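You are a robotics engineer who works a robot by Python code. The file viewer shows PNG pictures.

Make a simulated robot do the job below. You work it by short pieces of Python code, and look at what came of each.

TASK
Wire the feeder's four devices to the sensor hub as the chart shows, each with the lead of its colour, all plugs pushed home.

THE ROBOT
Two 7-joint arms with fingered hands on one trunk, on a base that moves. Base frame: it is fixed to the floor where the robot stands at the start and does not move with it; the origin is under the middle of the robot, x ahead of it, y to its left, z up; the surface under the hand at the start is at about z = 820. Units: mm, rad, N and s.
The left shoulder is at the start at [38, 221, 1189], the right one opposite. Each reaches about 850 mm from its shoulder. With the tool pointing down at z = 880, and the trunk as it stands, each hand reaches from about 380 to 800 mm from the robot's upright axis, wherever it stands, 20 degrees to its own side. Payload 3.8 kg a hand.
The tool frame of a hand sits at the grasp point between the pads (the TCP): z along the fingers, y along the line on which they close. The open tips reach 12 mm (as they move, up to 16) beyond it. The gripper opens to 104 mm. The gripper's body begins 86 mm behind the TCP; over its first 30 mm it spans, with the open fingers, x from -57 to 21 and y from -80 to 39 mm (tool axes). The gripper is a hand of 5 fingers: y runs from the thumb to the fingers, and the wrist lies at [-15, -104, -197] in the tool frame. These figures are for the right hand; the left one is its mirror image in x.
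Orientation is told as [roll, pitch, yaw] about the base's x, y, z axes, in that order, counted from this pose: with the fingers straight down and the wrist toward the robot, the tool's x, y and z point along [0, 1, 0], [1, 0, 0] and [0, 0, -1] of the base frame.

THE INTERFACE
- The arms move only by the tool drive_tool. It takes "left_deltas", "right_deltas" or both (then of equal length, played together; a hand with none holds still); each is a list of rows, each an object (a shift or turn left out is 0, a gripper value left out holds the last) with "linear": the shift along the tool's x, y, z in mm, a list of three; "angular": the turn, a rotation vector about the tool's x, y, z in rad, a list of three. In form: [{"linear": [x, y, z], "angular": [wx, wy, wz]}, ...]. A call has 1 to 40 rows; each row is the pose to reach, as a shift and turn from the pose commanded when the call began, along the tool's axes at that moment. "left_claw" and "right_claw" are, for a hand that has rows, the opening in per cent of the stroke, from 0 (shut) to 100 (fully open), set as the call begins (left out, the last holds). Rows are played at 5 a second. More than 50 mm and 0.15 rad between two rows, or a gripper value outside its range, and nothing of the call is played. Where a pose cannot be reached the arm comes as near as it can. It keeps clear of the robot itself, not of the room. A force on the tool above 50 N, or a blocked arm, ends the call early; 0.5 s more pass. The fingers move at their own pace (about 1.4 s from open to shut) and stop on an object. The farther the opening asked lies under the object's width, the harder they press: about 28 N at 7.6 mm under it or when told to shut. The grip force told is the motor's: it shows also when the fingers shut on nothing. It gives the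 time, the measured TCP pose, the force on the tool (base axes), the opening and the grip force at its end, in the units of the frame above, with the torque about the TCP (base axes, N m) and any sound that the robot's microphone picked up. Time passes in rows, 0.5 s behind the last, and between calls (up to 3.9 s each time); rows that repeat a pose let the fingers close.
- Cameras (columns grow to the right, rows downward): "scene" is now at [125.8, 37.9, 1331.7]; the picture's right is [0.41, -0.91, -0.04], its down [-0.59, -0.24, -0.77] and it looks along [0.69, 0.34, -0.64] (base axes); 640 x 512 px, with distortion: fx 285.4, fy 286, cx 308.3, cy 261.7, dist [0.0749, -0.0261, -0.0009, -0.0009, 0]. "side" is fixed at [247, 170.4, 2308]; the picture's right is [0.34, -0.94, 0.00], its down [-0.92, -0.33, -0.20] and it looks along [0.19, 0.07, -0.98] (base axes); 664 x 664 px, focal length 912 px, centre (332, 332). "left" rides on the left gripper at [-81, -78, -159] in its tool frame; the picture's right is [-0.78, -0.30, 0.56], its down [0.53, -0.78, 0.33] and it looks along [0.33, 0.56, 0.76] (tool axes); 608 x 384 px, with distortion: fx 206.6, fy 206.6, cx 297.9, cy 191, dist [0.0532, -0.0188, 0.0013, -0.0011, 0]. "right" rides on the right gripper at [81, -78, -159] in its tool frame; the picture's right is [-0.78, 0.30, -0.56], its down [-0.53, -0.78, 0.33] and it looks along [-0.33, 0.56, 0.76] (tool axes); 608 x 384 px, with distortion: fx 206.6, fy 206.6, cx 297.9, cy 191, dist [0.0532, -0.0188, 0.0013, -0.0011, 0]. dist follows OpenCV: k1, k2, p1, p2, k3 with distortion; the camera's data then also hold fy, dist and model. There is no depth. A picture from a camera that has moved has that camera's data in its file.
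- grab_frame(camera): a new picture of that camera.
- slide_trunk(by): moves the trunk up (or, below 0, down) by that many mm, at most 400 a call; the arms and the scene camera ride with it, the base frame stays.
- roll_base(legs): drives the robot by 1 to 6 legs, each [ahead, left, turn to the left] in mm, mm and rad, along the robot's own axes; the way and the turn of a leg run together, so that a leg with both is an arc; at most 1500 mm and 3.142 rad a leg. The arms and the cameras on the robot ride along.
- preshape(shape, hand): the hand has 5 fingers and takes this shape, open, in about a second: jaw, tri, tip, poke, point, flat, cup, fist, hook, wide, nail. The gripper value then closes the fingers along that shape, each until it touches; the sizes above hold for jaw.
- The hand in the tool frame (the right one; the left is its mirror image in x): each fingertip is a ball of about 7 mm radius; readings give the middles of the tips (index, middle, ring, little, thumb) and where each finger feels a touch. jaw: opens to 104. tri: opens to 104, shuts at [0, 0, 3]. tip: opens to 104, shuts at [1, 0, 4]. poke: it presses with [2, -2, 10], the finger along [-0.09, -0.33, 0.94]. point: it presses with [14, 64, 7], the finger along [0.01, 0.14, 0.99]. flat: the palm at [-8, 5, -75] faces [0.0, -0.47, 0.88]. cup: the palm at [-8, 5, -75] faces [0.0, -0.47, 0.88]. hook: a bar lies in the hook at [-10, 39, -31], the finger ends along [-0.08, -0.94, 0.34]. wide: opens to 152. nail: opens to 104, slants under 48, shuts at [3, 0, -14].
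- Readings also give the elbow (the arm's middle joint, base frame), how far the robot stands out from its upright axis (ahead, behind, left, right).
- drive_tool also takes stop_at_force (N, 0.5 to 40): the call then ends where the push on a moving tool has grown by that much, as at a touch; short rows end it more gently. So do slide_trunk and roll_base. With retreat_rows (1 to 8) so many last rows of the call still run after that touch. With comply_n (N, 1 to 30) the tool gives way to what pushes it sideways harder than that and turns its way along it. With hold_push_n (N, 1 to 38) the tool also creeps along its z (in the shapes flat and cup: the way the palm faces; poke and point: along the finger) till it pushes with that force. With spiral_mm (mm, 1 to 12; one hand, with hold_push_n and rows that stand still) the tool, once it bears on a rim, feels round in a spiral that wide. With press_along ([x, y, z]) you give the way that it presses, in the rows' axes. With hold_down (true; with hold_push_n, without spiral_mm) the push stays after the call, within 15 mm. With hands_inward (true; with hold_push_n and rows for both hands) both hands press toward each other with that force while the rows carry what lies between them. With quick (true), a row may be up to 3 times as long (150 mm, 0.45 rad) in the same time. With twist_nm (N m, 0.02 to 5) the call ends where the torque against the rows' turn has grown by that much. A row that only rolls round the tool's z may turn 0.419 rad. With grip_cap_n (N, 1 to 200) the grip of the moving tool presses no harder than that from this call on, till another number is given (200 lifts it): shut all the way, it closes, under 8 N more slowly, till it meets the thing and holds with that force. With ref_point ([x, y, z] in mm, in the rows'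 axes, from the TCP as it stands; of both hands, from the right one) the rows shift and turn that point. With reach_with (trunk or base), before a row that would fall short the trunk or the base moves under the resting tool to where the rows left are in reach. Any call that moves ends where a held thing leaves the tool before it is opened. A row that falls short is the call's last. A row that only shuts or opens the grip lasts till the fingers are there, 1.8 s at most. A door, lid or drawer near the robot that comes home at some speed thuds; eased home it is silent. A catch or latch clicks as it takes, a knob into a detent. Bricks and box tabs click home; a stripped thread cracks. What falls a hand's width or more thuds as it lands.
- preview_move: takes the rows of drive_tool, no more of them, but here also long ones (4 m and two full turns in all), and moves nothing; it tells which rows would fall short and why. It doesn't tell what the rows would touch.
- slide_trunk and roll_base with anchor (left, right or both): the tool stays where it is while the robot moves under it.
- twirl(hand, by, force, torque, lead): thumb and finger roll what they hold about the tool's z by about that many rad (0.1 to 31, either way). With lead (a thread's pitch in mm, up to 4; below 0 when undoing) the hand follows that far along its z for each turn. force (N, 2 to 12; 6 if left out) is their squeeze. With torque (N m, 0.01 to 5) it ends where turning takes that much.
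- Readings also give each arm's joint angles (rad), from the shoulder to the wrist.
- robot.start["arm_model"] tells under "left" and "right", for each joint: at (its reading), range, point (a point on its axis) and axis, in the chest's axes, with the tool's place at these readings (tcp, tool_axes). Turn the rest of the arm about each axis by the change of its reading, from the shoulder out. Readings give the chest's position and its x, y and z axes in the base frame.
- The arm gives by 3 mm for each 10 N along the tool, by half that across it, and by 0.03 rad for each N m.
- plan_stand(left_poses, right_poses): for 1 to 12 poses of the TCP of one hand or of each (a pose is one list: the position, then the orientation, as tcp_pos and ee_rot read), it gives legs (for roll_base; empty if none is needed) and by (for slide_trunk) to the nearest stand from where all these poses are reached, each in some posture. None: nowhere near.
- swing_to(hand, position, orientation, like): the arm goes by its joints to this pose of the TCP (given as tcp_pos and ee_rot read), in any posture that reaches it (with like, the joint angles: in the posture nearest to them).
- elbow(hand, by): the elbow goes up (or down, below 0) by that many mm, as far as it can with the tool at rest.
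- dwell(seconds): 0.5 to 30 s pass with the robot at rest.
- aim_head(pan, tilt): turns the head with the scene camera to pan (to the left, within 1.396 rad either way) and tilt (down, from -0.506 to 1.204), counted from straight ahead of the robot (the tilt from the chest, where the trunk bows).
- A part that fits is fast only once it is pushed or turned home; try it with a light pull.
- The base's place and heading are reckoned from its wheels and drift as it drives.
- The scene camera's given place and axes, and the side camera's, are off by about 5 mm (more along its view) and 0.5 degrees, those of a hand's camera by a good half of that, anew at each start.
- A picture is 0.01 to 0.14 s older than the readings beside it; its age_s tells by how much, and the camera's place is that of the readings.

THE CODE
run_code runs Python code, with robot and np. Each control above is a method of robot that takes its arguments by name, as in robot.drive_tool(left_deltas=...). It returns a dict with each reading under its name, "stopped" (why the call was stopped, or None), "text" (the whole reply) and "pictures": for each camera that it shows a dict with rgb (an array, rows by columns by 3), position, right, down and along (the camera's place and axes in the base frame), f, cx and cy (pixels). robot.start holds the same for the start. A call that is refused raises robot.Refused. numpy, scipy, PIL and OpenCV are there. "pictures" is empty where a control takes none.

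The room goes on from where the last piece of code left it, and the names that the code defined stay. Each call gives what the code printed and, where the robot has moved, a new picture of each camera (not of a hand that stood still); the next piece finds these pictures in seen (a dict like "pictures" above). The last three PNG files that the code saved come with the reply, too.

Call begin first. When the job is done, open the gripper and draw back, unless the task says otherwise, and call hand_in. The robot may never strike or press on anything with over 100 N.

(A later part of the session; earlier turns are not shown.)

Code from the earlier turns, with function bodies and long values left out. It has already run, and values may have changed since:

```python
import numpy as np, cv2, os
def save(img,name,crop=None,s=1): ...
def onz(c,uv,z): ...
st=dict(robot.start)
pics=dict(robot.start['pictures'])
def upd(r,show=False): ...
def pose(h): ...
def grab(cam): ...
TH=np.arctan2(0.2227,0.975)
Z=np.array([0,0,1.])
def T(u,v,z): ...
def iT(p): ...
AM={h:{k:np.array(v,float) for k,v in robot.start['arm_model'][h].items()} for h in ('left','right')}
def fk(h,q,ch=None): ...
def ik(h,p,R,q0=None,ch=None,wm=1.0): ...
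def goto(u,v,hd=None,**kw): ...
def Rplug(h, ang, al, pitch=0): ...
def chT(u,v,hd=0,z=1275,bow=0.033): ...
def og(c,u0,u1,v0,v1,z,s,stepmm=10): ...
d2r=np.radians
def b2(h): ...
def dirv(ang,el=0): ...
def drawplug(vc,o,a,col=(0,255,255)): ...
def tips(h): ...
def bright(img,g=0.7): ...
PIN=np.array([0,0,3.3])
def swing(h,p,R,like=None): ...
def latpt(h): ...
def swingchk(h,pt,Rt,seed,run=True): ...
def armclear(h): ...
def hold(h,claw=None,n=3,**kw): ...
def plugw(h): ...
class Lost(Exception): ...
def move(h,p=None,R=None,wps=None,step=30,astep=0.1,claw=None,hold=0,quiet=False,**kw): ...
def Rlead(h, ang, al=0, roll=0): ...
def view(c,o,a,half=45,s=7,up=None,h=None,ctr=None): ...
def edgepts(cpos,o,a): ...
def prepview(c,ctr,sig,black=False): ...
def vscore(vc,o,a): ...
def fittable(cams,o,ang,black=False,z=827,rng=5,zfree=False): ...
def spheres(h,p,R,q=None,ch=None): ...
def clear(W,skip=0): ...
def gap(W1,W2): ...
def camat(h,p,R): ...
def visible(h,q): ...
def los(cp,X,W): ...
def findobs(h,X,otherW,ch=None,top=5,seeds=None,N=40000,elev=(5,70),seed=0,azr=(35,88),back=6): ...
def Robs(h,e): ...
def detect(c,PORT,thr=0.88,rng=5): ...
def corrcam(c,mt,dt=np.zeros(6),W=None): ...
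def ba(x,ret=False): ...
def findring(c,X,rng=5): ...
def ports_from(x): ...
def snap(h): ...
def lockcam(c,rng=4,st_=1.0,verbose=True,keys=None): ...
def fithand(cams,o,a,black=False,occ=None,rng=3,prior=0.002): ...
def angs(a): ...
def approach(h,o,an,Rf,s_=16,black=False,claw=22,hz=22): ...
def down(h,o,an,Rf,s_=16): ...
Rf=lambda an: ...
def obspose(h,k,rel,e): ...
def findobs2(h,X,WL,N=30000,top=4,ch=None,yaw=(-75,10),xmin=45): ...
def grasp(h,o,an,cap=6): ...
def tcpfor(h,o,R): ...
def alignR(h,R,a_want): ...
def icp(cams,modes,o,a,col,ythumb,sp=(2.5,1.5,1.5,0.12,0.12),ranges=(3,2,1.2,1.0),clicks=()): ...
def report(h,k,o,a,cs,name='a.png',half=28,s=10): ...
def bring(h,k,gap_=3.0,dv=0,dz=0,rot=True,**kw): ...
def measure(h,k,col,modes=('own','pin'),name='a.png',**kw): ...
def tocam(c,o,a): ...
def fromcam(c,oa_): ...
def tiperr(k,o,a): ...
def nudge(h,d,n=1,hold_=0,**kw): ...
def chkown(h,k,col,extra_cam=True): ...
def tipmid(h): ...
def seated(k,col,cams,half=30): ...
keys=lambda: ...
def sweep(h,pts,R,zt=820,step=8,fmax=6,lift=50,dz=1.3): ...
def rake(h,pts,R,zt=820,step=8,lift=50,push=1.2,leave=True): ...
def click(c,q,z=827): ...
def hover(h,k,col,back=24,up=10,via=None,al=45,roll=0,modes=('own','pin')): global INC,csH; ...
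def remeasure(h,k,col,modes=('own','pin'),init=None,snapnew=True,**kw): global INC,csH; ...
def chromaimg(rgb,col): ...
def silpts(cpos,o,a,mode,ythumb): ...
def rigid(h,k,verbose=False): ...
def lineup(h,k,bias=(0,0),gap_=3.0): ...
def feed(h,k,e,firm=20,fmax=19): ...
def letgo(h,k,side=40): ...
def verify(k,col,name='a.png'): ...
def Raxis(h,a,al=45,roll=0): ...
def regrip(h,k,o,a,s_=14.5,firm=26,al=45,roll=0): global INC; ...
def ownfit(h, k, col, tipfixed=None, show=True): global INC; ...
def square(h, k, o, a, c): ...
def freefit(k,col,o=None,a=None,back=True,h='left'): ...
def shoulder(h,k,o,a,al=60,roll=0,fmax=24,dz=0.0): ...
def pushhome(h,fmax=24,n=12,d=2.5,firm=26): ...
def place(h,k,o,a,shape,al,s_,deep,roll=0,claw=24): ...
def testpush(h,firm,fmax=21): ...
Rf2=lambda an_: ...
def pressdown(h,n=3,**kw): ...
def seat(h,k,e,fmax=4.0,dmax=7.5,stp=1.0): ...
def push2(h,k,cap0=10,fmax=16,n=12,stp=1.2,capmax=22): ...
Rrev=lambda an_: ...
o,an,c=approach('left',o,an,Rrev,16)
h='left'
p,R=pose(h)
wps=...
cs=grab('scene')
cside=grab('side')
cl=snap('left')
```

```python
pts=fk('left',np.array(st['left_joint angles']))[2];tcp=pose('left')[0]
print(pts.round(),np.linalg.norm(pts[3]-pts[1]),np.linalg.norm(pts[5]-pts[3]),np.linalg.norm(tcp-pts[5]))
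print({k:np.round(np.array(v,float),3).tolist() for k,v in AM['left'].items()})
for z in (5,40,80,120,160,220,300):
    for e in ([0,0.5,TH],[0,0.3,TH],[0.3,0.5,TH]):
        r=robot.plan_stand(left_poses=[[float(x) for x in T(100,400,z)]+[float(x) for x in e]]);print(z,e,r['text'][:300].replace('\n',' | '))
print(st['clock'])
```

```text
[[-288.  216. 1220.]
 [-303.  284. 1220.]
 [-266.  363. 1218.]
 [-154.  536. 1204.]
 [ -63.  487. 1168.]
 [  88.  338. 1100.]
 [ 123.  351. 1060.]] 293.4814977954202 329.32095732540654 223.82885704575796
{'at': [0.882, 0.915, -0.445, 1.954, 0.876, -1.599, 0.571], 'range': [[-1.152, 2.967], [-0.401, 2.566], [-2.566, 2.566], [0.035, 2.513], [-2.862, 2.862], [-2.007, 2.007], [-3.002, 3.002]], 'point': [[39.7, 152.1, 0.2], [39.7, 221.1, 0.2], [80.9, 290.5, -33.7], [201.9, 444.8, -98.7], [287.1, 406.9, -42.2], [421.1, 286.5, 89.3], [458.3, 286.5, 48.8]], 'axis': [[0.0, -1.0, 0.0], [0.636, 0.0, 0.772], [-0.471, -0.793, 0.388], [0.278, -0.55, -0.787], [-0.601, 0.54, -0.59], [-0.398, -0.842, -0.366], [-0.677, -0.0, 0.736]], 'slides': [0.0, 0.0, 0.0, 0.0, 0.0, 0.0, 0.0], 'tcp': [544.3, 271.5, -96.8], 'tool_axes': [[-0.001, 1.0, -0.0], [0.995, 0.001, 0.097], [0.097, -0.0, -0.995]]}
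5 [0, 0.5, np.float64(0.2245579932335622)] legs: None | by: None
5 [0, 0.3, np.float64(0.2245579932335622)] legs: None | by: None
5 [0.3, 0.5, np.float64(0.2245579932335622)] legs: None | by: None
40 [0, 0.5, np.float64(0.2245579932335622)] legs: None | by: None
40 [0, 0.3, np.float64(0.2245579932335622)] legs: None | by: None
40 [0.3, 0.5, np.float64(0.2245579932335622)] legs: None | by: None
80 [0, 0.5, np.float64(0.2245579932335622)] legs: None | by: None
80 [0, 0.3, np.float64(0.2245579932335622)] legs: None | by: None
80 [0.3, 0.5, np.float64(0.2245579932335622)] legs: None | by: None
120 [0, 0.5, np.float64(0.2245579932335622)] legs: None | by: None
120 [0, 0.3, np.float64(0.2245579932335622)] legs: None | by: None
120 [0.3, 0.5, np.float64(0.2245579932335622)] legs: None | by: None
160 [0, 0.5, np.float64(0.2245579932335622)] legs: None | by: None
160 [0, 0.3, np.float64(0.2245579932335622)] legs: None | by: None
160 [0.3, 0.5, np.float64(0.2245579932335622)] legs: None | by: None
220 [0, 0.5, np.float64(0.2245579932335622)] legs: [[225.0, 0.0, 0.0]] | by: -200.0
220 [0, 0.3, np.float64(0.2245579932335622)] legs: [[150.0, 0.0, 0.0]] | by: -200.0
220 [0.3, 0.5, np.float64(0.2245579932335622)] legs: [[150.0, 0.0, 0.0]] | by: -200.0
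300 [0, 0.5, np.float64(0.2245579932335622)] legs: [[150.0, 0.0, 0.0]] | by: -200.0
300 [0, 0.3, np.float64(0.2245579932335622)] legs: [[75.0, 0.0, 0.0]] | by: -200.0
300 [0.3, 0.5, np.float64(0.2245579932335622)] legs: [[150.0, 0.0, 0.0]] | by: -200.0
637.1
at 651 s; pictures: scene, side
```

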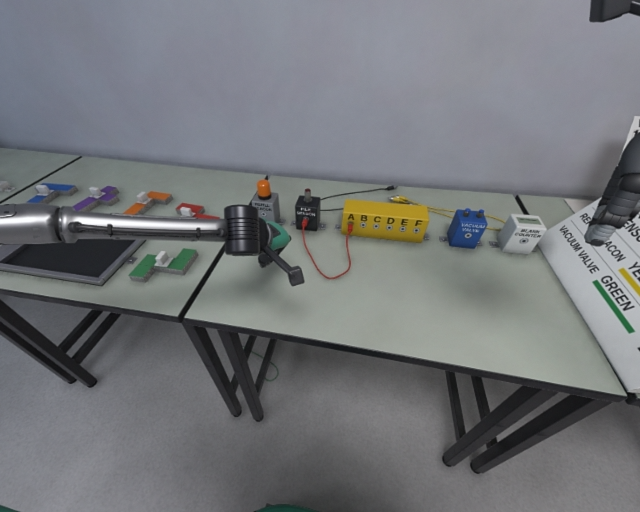

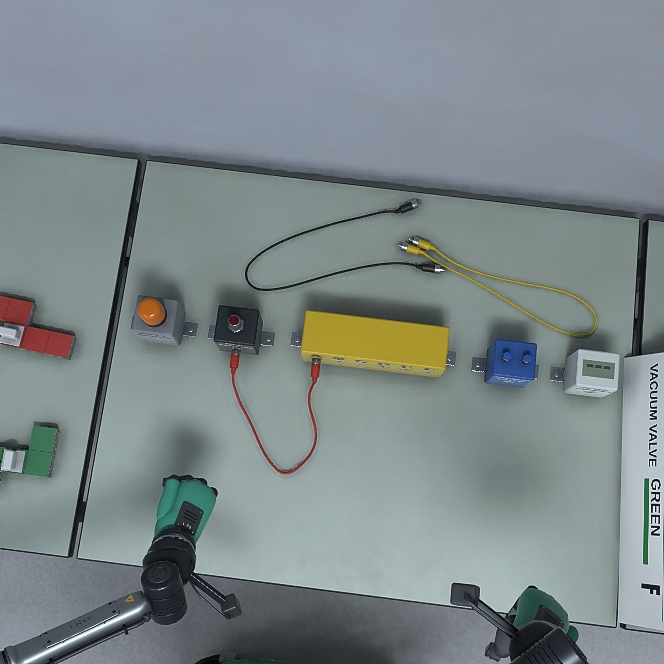

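```python
move('left',T(200,330,1080),None,step=30,claw=22)
ims=[]
for pan,tilt in ((1.39,0.55),(0.75,0.5),(-0.7,0.5),(-1.39,0.55)):
    upd(robot.aim_head(pan=pan,tilt=tilt));ims.append(grab('scene'))
SURV=ims
save(np.hstack([ims[0]['rgb'],ims[1]['rgb']]),'a.png',None,1.5)
save(np.hstack([ims[2]['rgb'],ims[3]['rgb']]),'b.png',None,1.5)
```

```text
L t653 p [ 199.1  327.6 1080. ] F [-0.1 -0.2 -0.5] open 24.2 g 0.0 elb [ -79.  592. 1257.] q [ 1.9   1.1  -1.69  2.28  0.99 -1.39  0.71]
at 663 s; pictures: scene, left, side, a.png, b.png
```

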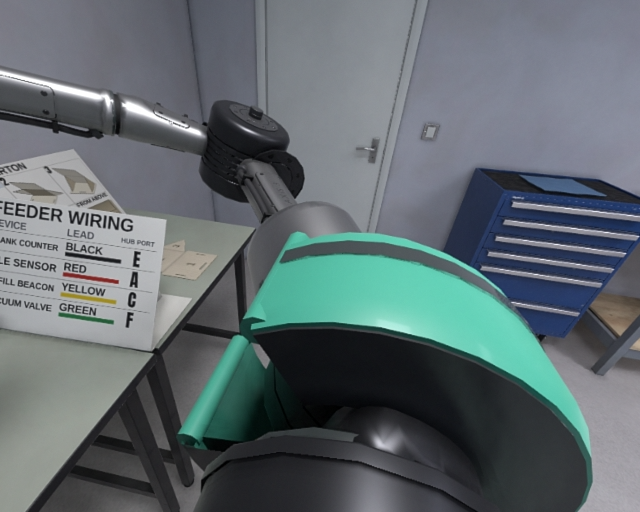

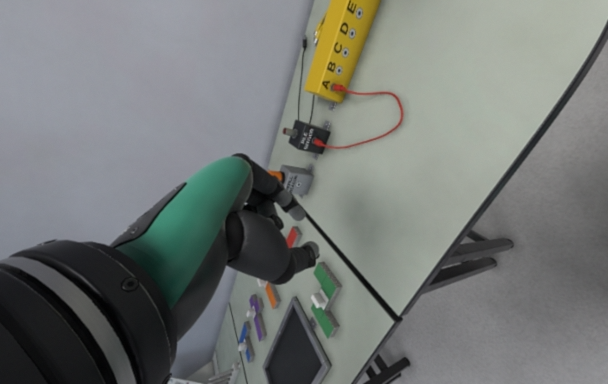

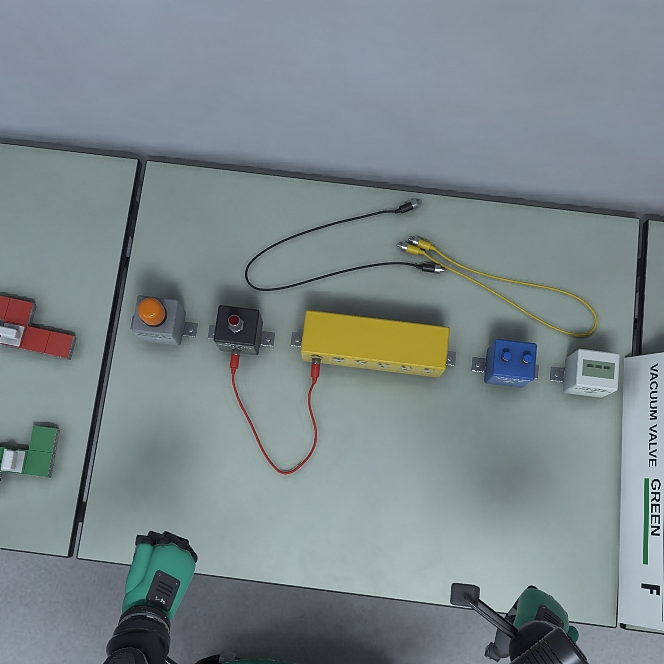

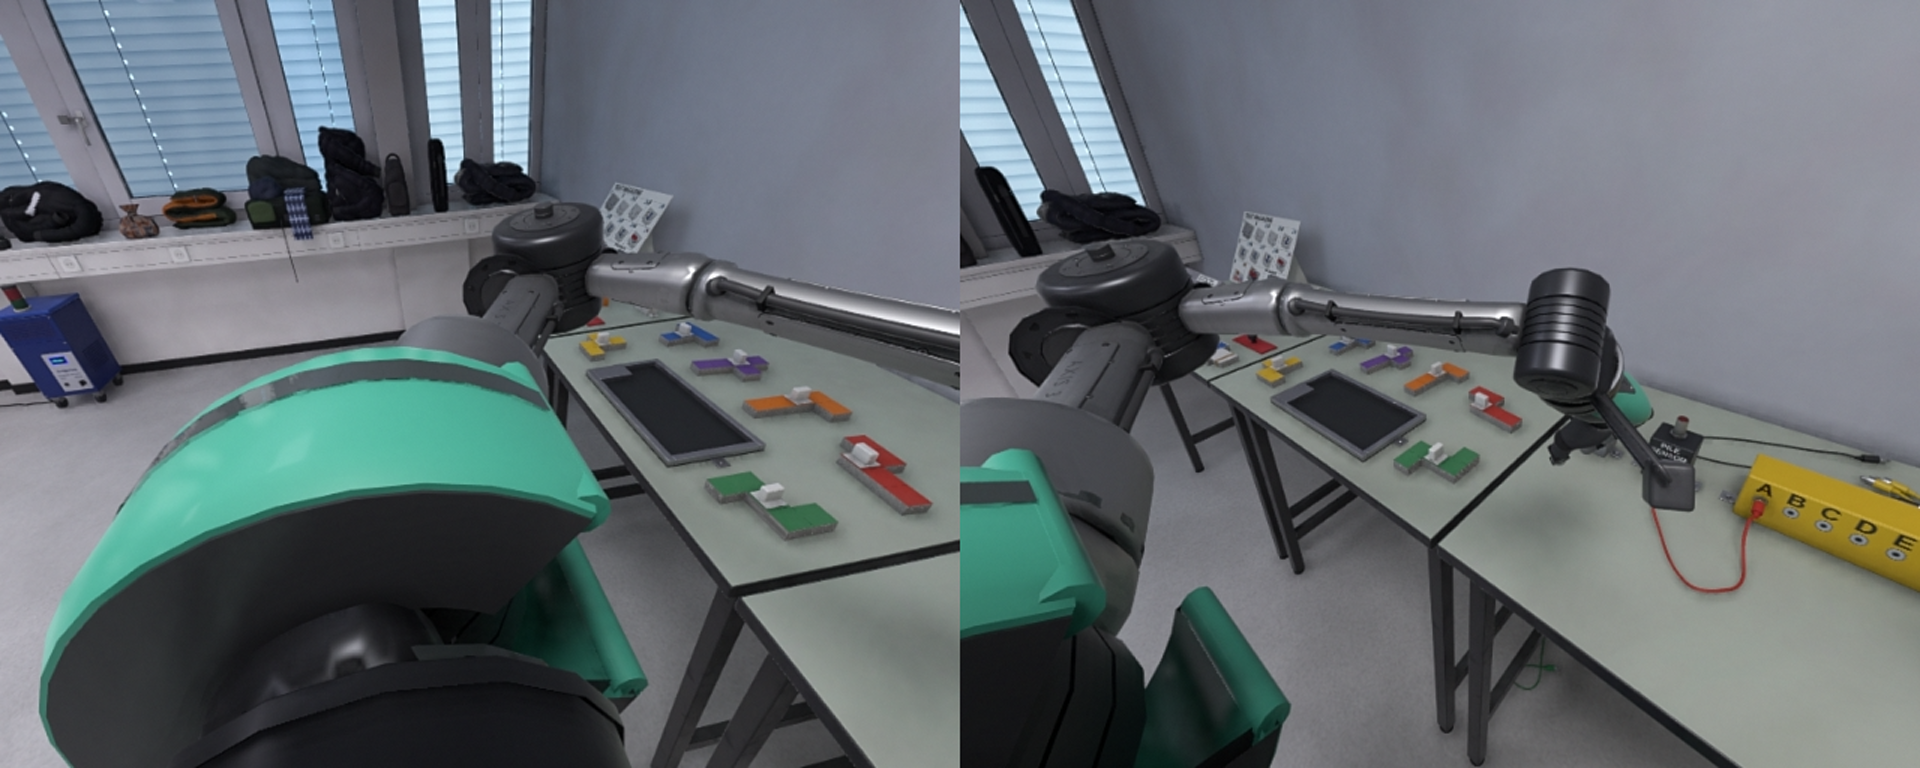

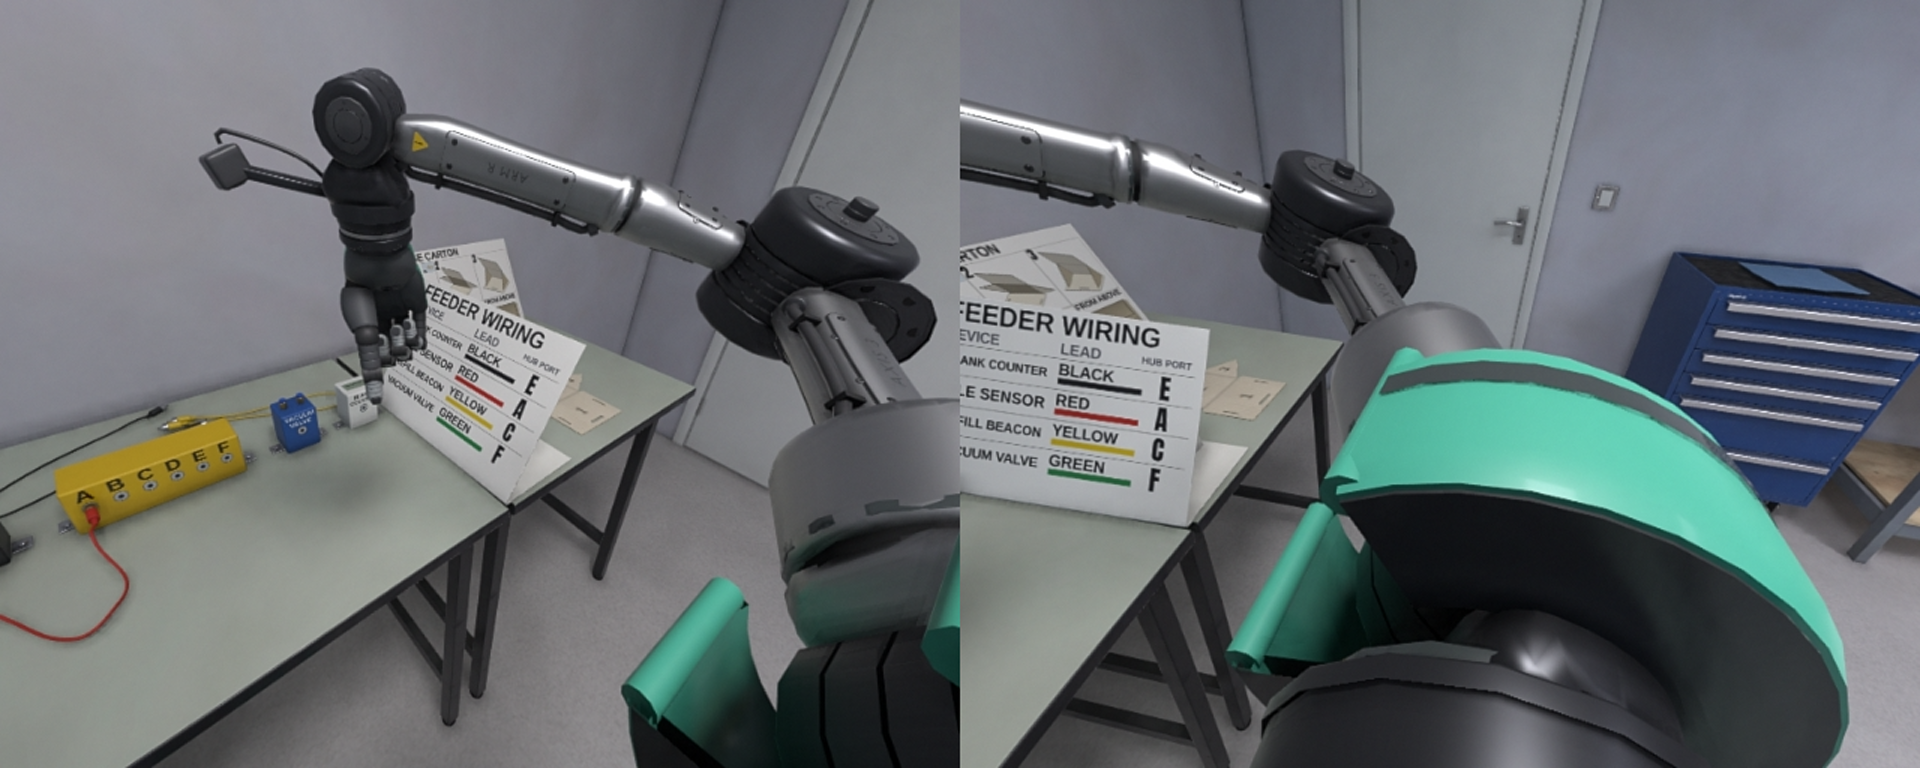

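```python
upd(robot.aim_head(pan=0.0,tilt=0.7))
cside=grab('side');save(og(cside,560,870,-360,340,826,2,50),'a.png')
seedR=np.array([0.88,0.9,-0.45,1.95,0.88,-1.6,0.57])
print(AM['right']['at'],AM['right']['range'].round(2).tolist())
for (bu,bv,hd) in ((15,150,0),(0,150,0.2),(-10,130,0.3)):
  for cz in (1100,1040):
    ch=chT(bu,bv,hd,cz,0.12)
    for al in (30,45):
        R_=Rplug('right',d2r(-90),d2r(al));p_=T(715,16,830)
        q,ep,er,mg=ik('right',p_,R_,seedR,ch,wm=0.1);W=spheres('right',p_,R_,q,ch);print((bu,bv,hd,cz,al),q.round(2),round(ep,1),round(mg,2),clear(W,9),iT(fk('right',q,ch)[2][3]).round())
```

```text
[ 1.16  0.9  -0.87  2.19 -2.25  1.67 -2.13] [[-1.15, 2.97], [-0.4, 2.57], [-2.57, 2.57], [0.03, 2.51], [-2.86, 2.86], [-2.01, 2.01], [-3.0, 3.0]]
(15, 150, 0, 1100, 30) [ 1.33  0.14 -1.15  0.9   0.29 -1.39  0.55] 0.0 0.54 (14, 'hub') [ 338.  -84. 1005.]
(15, 150, 0, 1100, 45) [ 1.41 -0.   -1.39  0.7   0.28 -1.41  0.55] 0.0 0.4 (2, 'hub') [ 342.  -41. 1021.]
(15, 150, 0, 1040, 30) [ 1.38  0.13 -1.03  0.96  0.25 -1.5   0.45] 0.0 0.51 (14, 'hub') [343. -84. 959.]
(15, 150, 0, 1040, 45) [ 1.48  0.04 -1.31  0.8   0.27 -1.51  0.47] 0.0 0.44 (2, 'hub') [347. -53. 981.]
(0, 150, 0.2, 1100, 30) [ 1.24  0.44 -1.04  1.14  0.28 -1.49  0.58] 0.0 0.52 (14, 'hub') [ 357. -107.  988.]
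(0, 150, 0.2, 1100, 45) [ 1.22  0.29 -1.03  1.    0.01 -1.56  0.47] 0.0 0.45 (2, 'hub') [357. -65. 978.]
(0, 150, 0.2, 1040, 30) [ 1.6   0.53 -1.5   1.19  0.68 -1.47  0.72] 0.0 0.54 (14, 'hub') [ 372. -126. 1013.]
(0, 150, 0.2, 1040, 45) [ 1.59  0.4  -1.57  1.07  0.54 -1.58  0.64] 0.0 0.43 (2, 'hub') [ 378.  -87. 1007.]
(-10, 130, 0.3, 1100, 30) [ 1.31  0.58 -1.2   1.19  0.42 -1.49  0.69] 0.0 0.52 (14, 'hub') [ 373. -126. 1010.]
(-10, 130, 0.3, 1100, 45) [ 1.23  0.4  -1.07  1.05  0.08 -1.6   0.52] 0.0 0.41 (2, 'hub') [369. -79. 983.]
(-10, 130, 0.3, 1040, 30) [ 1.62  0.63 -1.54  1.23  0.72 -1.49  0.77] 0.0 0.52 (14, 'hub') [ 383. -136. 1019.]
(-10, 130, 0.3, 1040, 45) [ 1.51  0.49 -1.43  1.11  0.44 -1.64  0.61] 0.0 0.37 (2, 'hub') [387. -96. 992.]
at 670 s; pictures: scene, side, a.png
```

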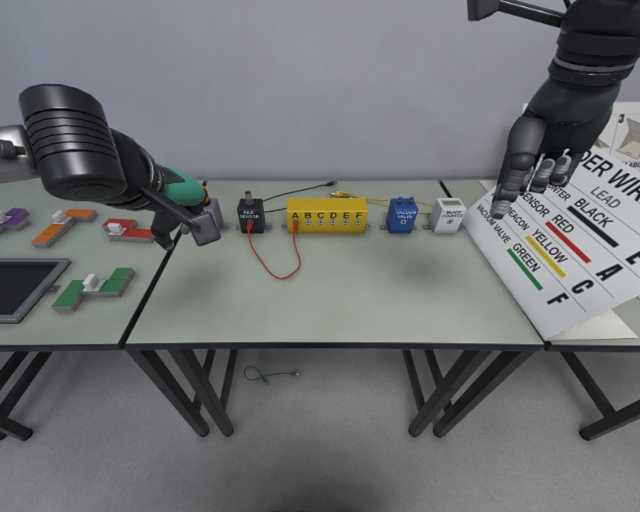

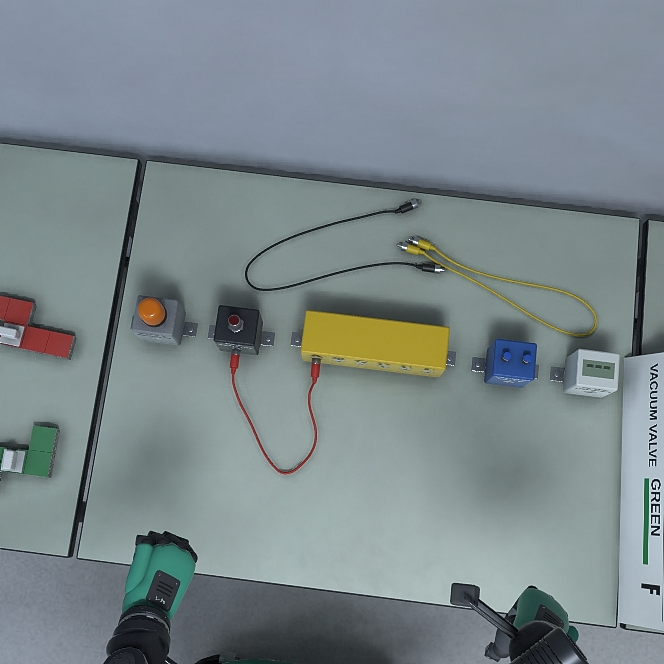

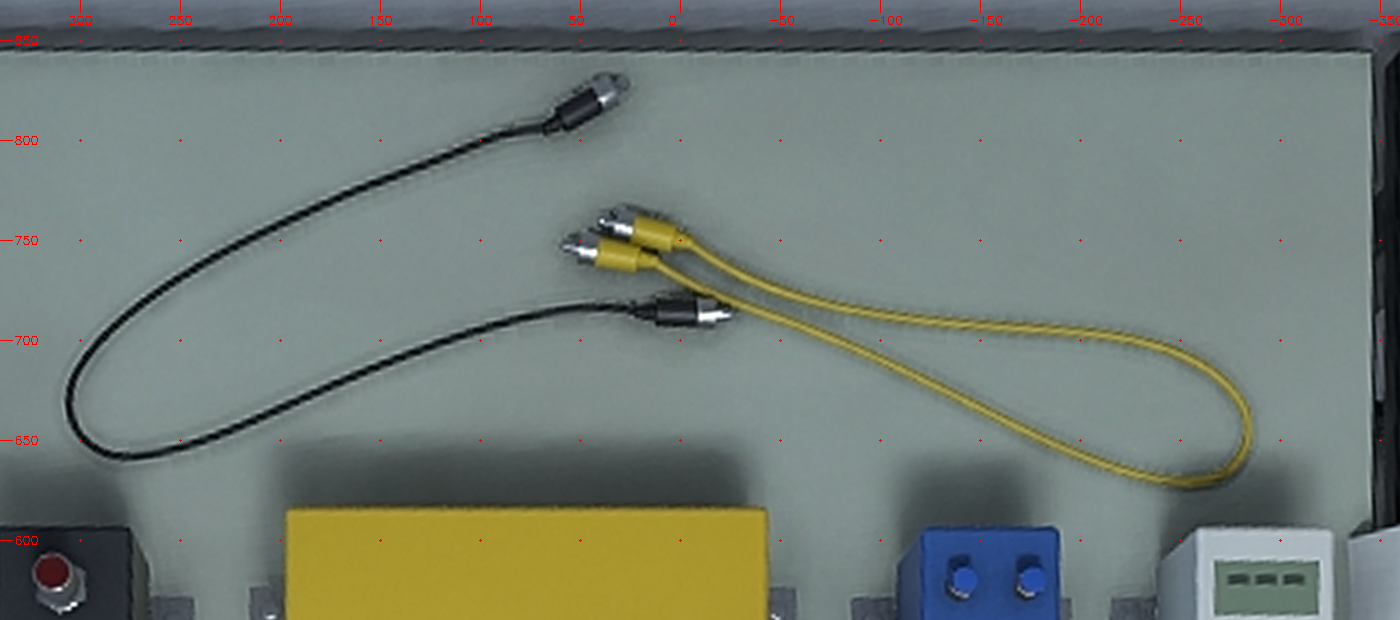

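```python
ims=[]
for i in range(3):
    c=grab('scene');ims.append(og(c,150,750,-100,650,4,0.9,100));print(st.get('clock'))
    if i<2: upd(robot.dwell(seconds=4))
save(np.hstack([bright(x,0.7) for x in ims]),'a.png')
```

```text
669.5
674.5
678.5
at 679 s; pictures: scene, side
```

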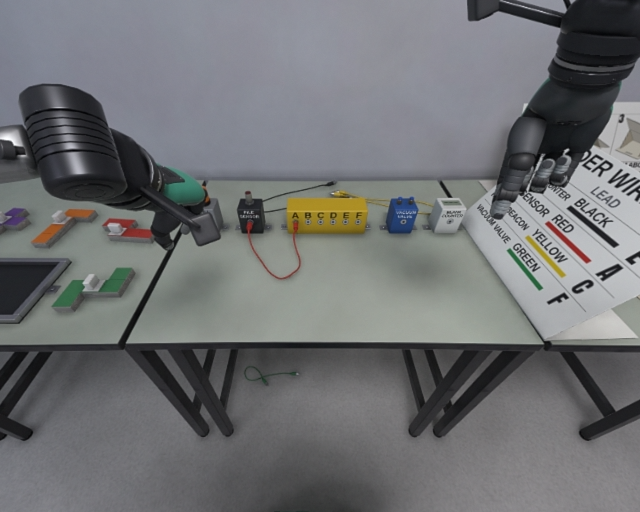

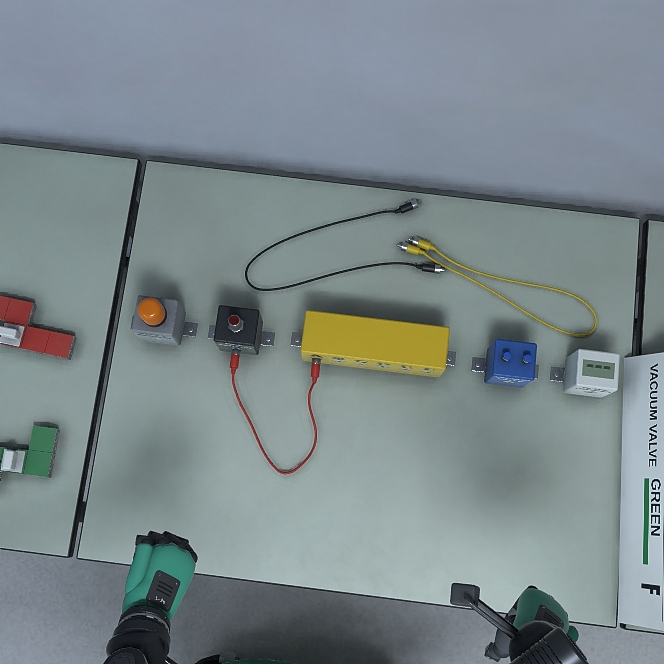

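```python
save(np.hstack([bright(x,0.7) for x in ims]),'a.png')
save(bright(c['rgb'],0.7),'b.png',(225,345,325,405),10)
```

```text
at 679 s; pictures: b.png
```

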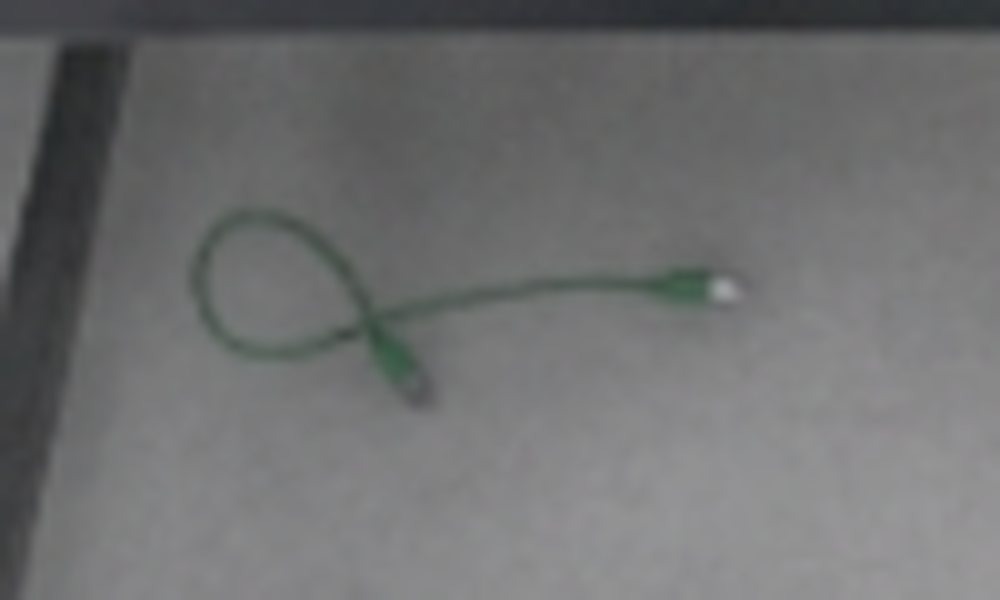

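```python
print([iT(onz(c,px,5)).round() for px in ((298.5,373.9),(291,373.7),(267.5,385),(262.5,378),(244.5,373))])
move('left',T(200,360,1160),None,step=30,quiet=True)
Rt=Rplug('right',d2r(-90),d2r(38))
swingchk('right',T(290,-90,1140),Rt,seedR,run=False)
print(iT(fk('right',np.array(st['right_joint angles']))[2][3]))
qn=ik('right',T(290,-90,1140),Rt,seedR,wm=0.01)[0];q0=np.array(st['right_joint angles'])
Wl=spheres('left',*pose('left'),np.array(st['left_joint angles']))
for t in np.linspace(0,1,9):
    q=q0+(qn-q0)*t;p_,R_,_=fk('right',q);W=spheres('right',p_,R_,q);print(iT(p_).round(),clear(W),gap(W,Wl))
```

```text
[array([478., 171.,   5.]), array([479., 208.,   5.]), array([427., 315.,   5.]), array([459., 342.,   5.]), array([484., 431.,   5.])]
[ 1.52  0.62 -1.19  1.76  0.58 -1.94  0.53] [0.   0.   0.06] [  20.77 -245.83 1200.84]
  path min [ 170. -109. 1140.] max [ 408.  148. 1428.]
[ -65.78 -329.66 1289.64]
[ 170. -109. 1151.] (300, 'chart') 278
[ 200.   28. 1182.] (292, 'chart') 232
[ 224.  123. 1269.] (284, 'chart') 162
[ 265.  148. 1369.] (276, 'chart') 164
[ 325.  108. 1428.] (270, 'chart') 211
[ 384.   37. 1413.] (265, 'chart') 234
[ 408.  -31. 1332.] (261, 'chart') 219
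[ 375.  -73. 1225.] (258, 'chart') 198
[ 290.  -90. 1140.] (257, 'chart') 174
at 680 s; pictures: scene, left, side
```

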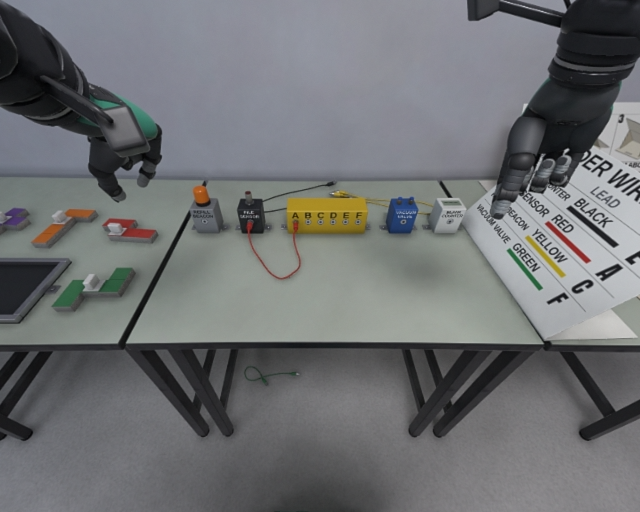

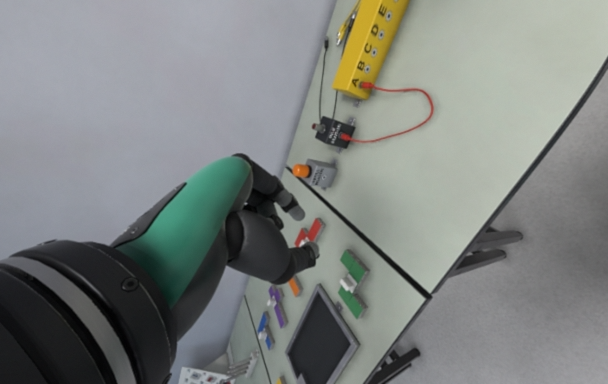

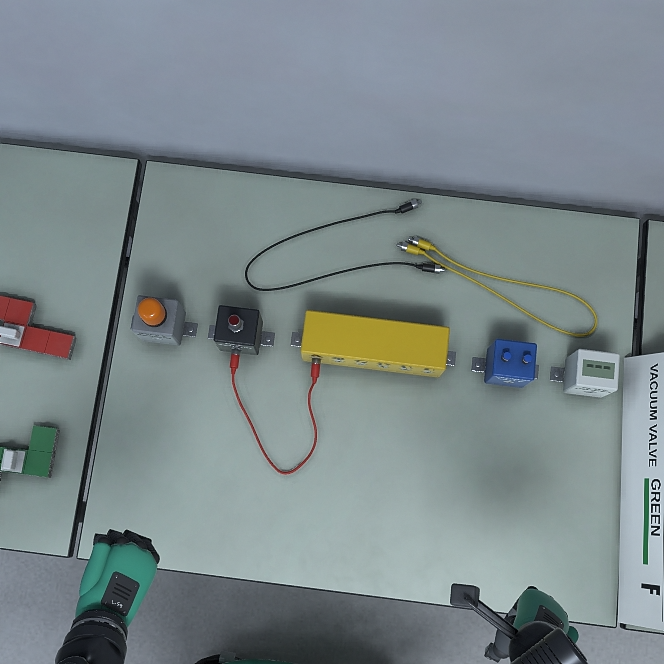

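```python
for t in (0.36,0.66,1.0):
    q=q0+(qn-q0)*t;p_,R_,_=fk('right',q);swing('right',p_,R_,q)
r=upd(robot.slide_trunk(by=-123));b2('left');b2('right');print(st['chest position'],st['chest axes'],st['stands out'],st['trunk travel left (down, up)'])
```

```text
R t682 p [ 258.4  148.9 1358.4] F [-0.1  0.2  1.2] open 21.9 g 0.1 elb [ -38. -303. 1305.] q [ 2.06  0.87 -1.72  1.8  -0.38  0.39 -1.21]
R t685 p [ 393.6   13.7 1398.1] F [ 0.9 -1.2 -0.6] open 21.9 g 0.1 elb [ -23. -274. 1333.] q [ 2.18  0.74 -1.9   1.78 -0.18 -0.72  0.21]
R t687 p [ 292.1  -90.3 1141.7] F [-0.4 -1.2 -0.4] open 22.0 g 0.0 elb [  20. -245. 1209.] q [ 1.55  0.63 -1.23  1.76  0.61 -1.93  0.55]
L t689 p [ 198.6  359.  1039.7] F [-0.3  0.6 -0.3] open 24.2 g 0.0 elb [ -48.  597. 1072.] q [ 1.54  1.12 -0.81  2.33  1.12 -1.77  0.45]
R t689 p [ 291.9  -91.4 1020.8] F [-0.7  0.7  0.3] open 22.0 g 0.1 elb [  53. -266. 1082.] q [ 1.74  0.7  -1.23  1.92  0.69 -2.02  0.62]
[-251.7, 67.8, 1093.7] [[0.9521, 0.2194, -0.213], [-0.2246, 0.9745, 0.0], [0.2075, 0.0478, 0.9771]] [596.0, 384.0, 549.0, 459.0] [-172.0, 284.0]
at 689 s; pictures: scene, right, left, side
```

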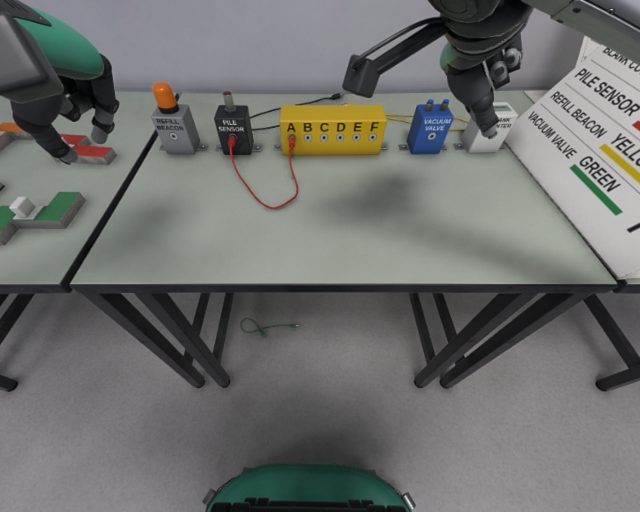

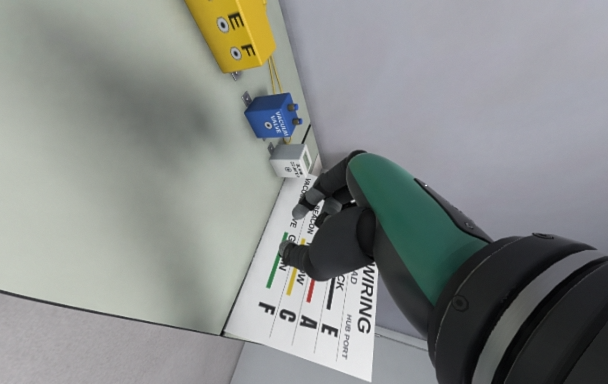

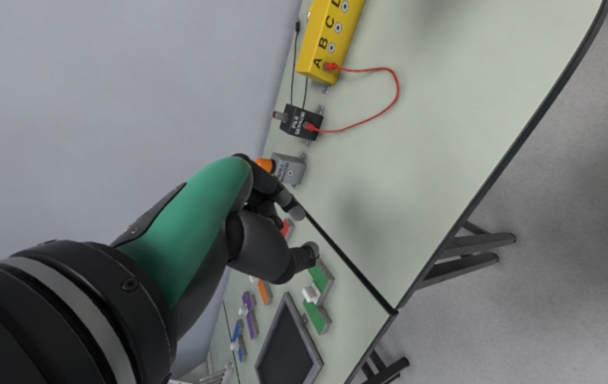

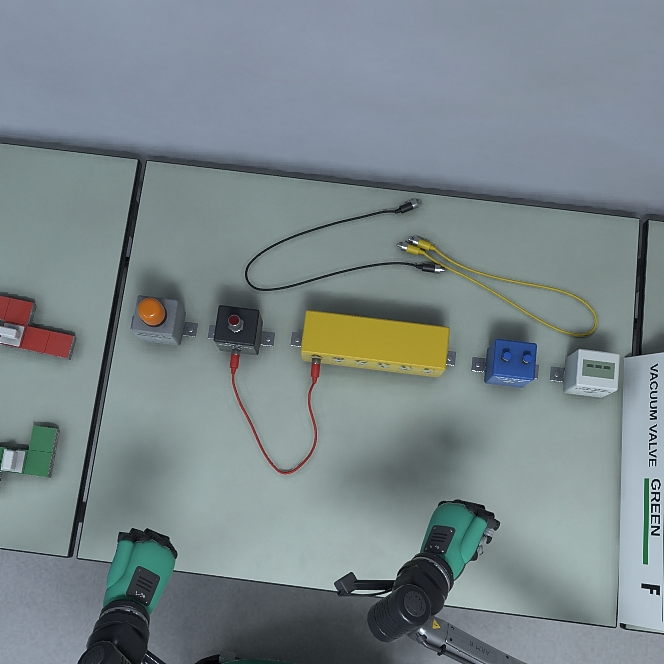

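```python
goto(5,140,stop_at_force=15);b2('right');b2('left')
h='right'
RfB=lambda an_:Rplug('right',an_,d2r(38))
o=T(714,-19,827);an=d2r(-92)
Rk=RfB(an);g=T(709,30,827)
wps=[(T(640,0,990),Rk),(g+Z*45-Rk@PIN,Rk)]
q=None;Wl=spheres('left',*pose('left'),np.array(st['left_joint angles']))
for p_,R_ in wps+[(g-Rk@PIN,Rk)]:
    q,ep,er,mg=ik(h,p_,R_,q,wm=0.1);W=spheres(h,p_,R_,q);print(q.round(2),round(ep,1),round(mg,2),clear(W,9),gap(W,Wl))
move(h,wps=wps,step=25,hold=2,claw=20)
cr=snap(h)
save(bright(og(cr,650,850,-80,140,826,5,10),0.7),'a.png')
```

```text
> stops so far: 1
base [  0.27 143.54   0.  ] 0.232
R t695 p [ 554.7  -66.8 1020.1] F [ 0.8 -0.1  0.3] open 22.0 g 0.0 elb [ 315. -243. 1084.] q [ 1.74  0.7  -1.23  1.92  0.69 -2.02  0.62]
L t695 p [ 461.9  383.4 1038. ] F [1.  0.3 0.5] open 24.2 g 0.1 elb [ 217.  621. 1069.] q [ 1.54  1.12 -0.81  2.33  1.12 -1.77  0.45]
[ 1.9   0.38 -1.53  1.42  0.77 -1.79  0.71] 0.0 0.22 (132, 'hub') 148
[ 1.7   0.1  -1.58  0.92  0.62 -1.51  0.69] 0.0 0.49 (31, 'hub') 186
[ 1.6   0.08 -1.55  0.87  0.53 -1.47  0.71] 0.0 0.48 (4, 'hub') 195
R t698 p [708.7  32.2 871.7] F [-0.9  0.6  0. ] open 20.1 g 0.1 elb [ 361.  -78. 1047.] q [ 1.65  0.1  -1.48  0.93  0.53 -1.54  0.66]
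at 698 s; pictures: scene, right, left, side, a.png
```

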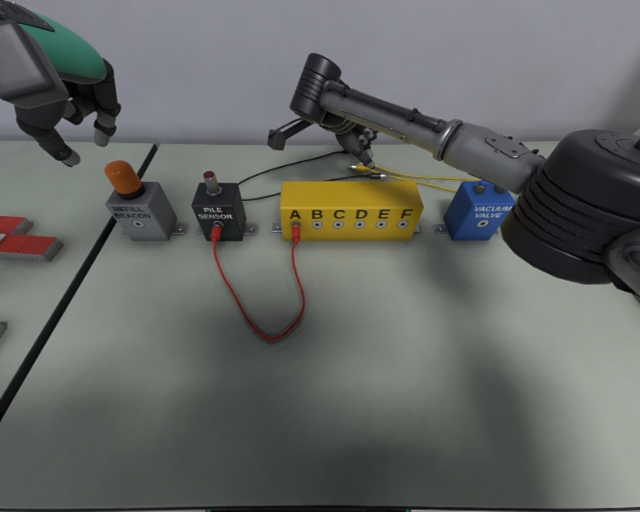

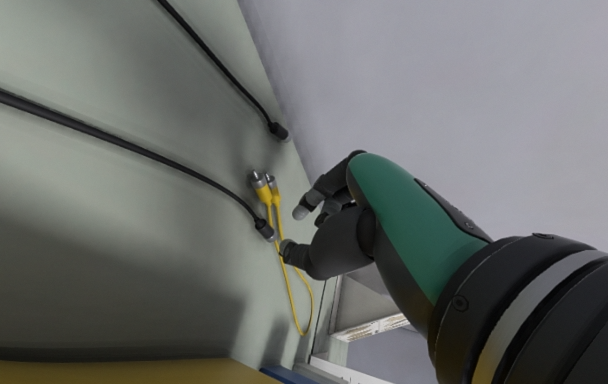

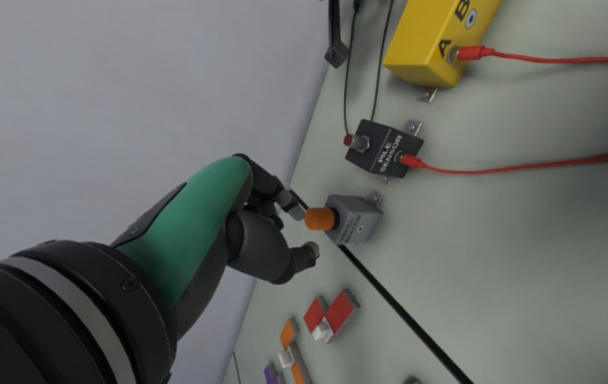

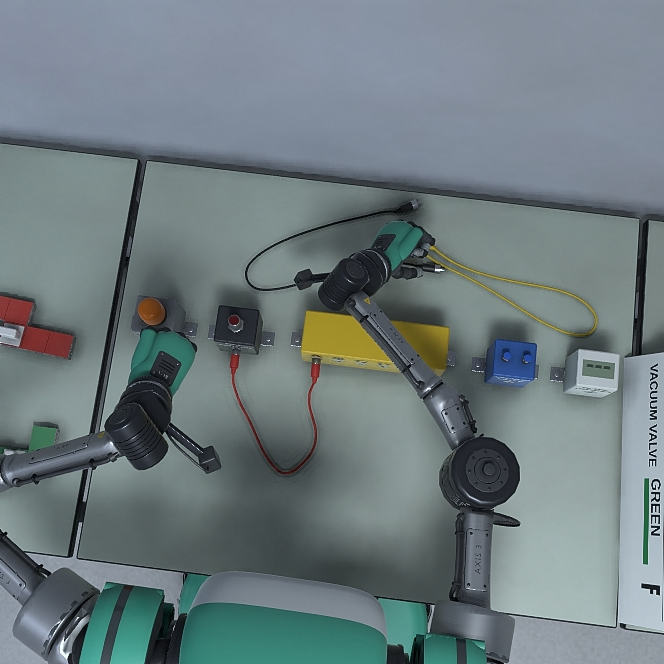

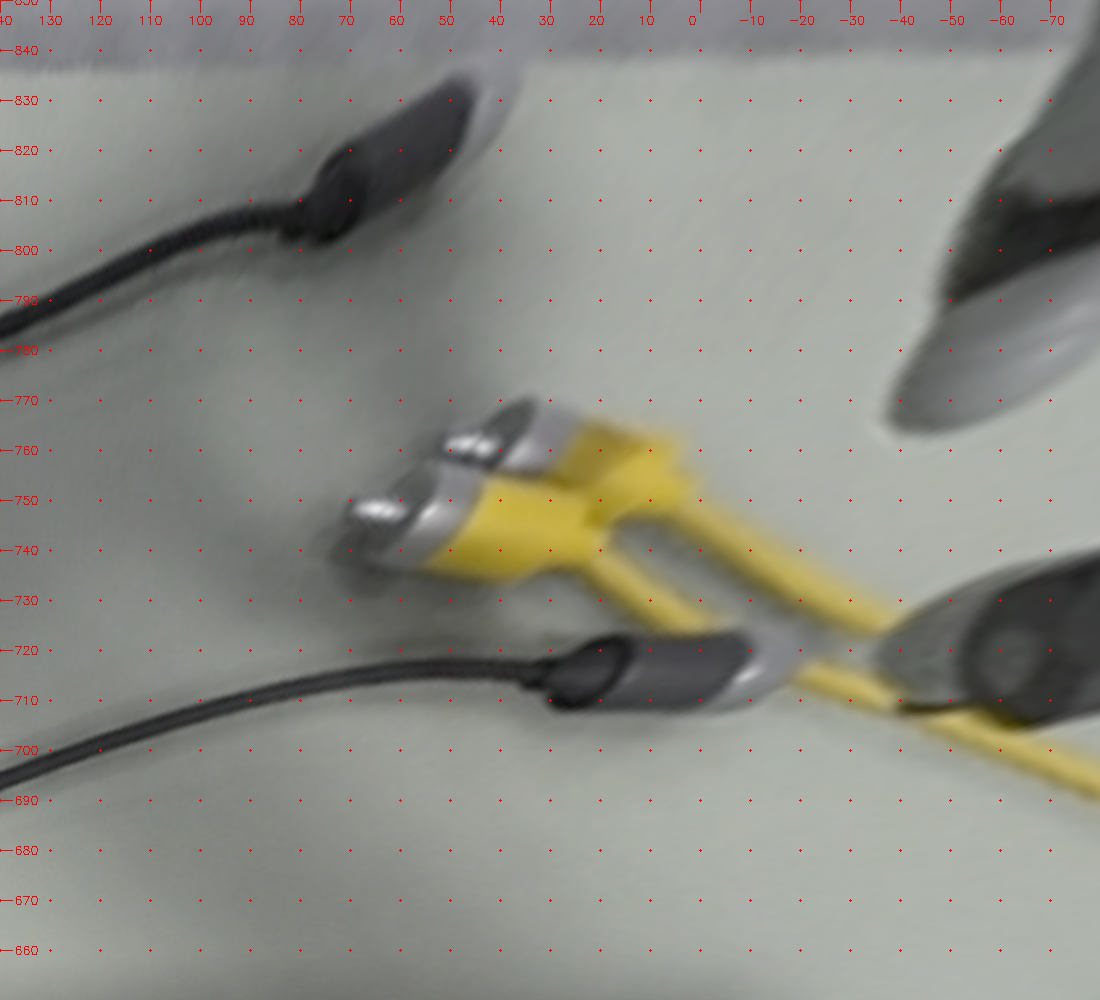

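```python
o,an=fittable([cr],T(716,-9,827),d2r(-89),black=True,rng=4)
oy,ay=fittable([cr],T(746,58,827),d2r(84),rng=4)
hold(h,36,4);print(st['right_fingertips'])
R30=Rplug(h,d2r(-90),d2r(30));ti=np.array(st['right_fingertips'][0])
move(h,T(727,38,850)-R30@ti,R30,step=8,hold=2)
c=snap(h);v1=view(c,o,dirv(an),h=h,half=50,s=6);drawplug(v1,oy,dirv(ay))
move(h,T(727,38,825)-R30@ti,R30,step=2.5,stop_at_force=1.8);print(st.get('right_touch'),[iT(t).round(1) for t in tips(h)[[0,4]]])
c=snap(h);v2=view(c,o,dirv(an),h=h,half=50,s=6);drawplug(v2,oy,dirv(ay))
save(np.hstack([v1['rgb'],v2['rgb']]),'a.png')
```

```text
fit [714.3  -5.5 827. ] ang -90.8 score 0.84 shift [-1.25  3.52 -0.63]
fit [746.8  59.5 827. ] ang 78.1 score 0.81 shift [-0.69  1.76 -2.07]
[[0.3, 23.9, 3.5], [-7.8, -4.2, -46.9], [-25.2, -6.9, -55.7], [-37.1, -8.0, -61.7], [0.5, -25.6, 2.2]]
R t701 p [703.4  38.4 853.5] F [-1. -1.  0.] open 34.8 g 0.0 elb [ 363. -100. 1037.] q [ 1.6   0.2  -1.42  1.06  0.56 -1.48  0.71]
STOPPED: stopped in row 11 (right hand): the force on the tool changed by as much as was asked; the commanded pose now lies on the row's line, as far along as the tool got
R t704 p [704.8  40.  831.6] F [-0.4 -0.5  2.4] open 35.6 g 0.1 elb [ 361.  -98. 1025.] q [ 1.57  0.18 -1.44  1.03  0.53 -1.45  0.72]
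[[3.9, 27.7, 10.9], None, None, None, [3.0, -29.3, 11.5]] [array([728.7,  38.5, 828.4]), array([679.2,  39.2, 829.5])]
at 703 s; pictures: scene, right, side, a.png
```

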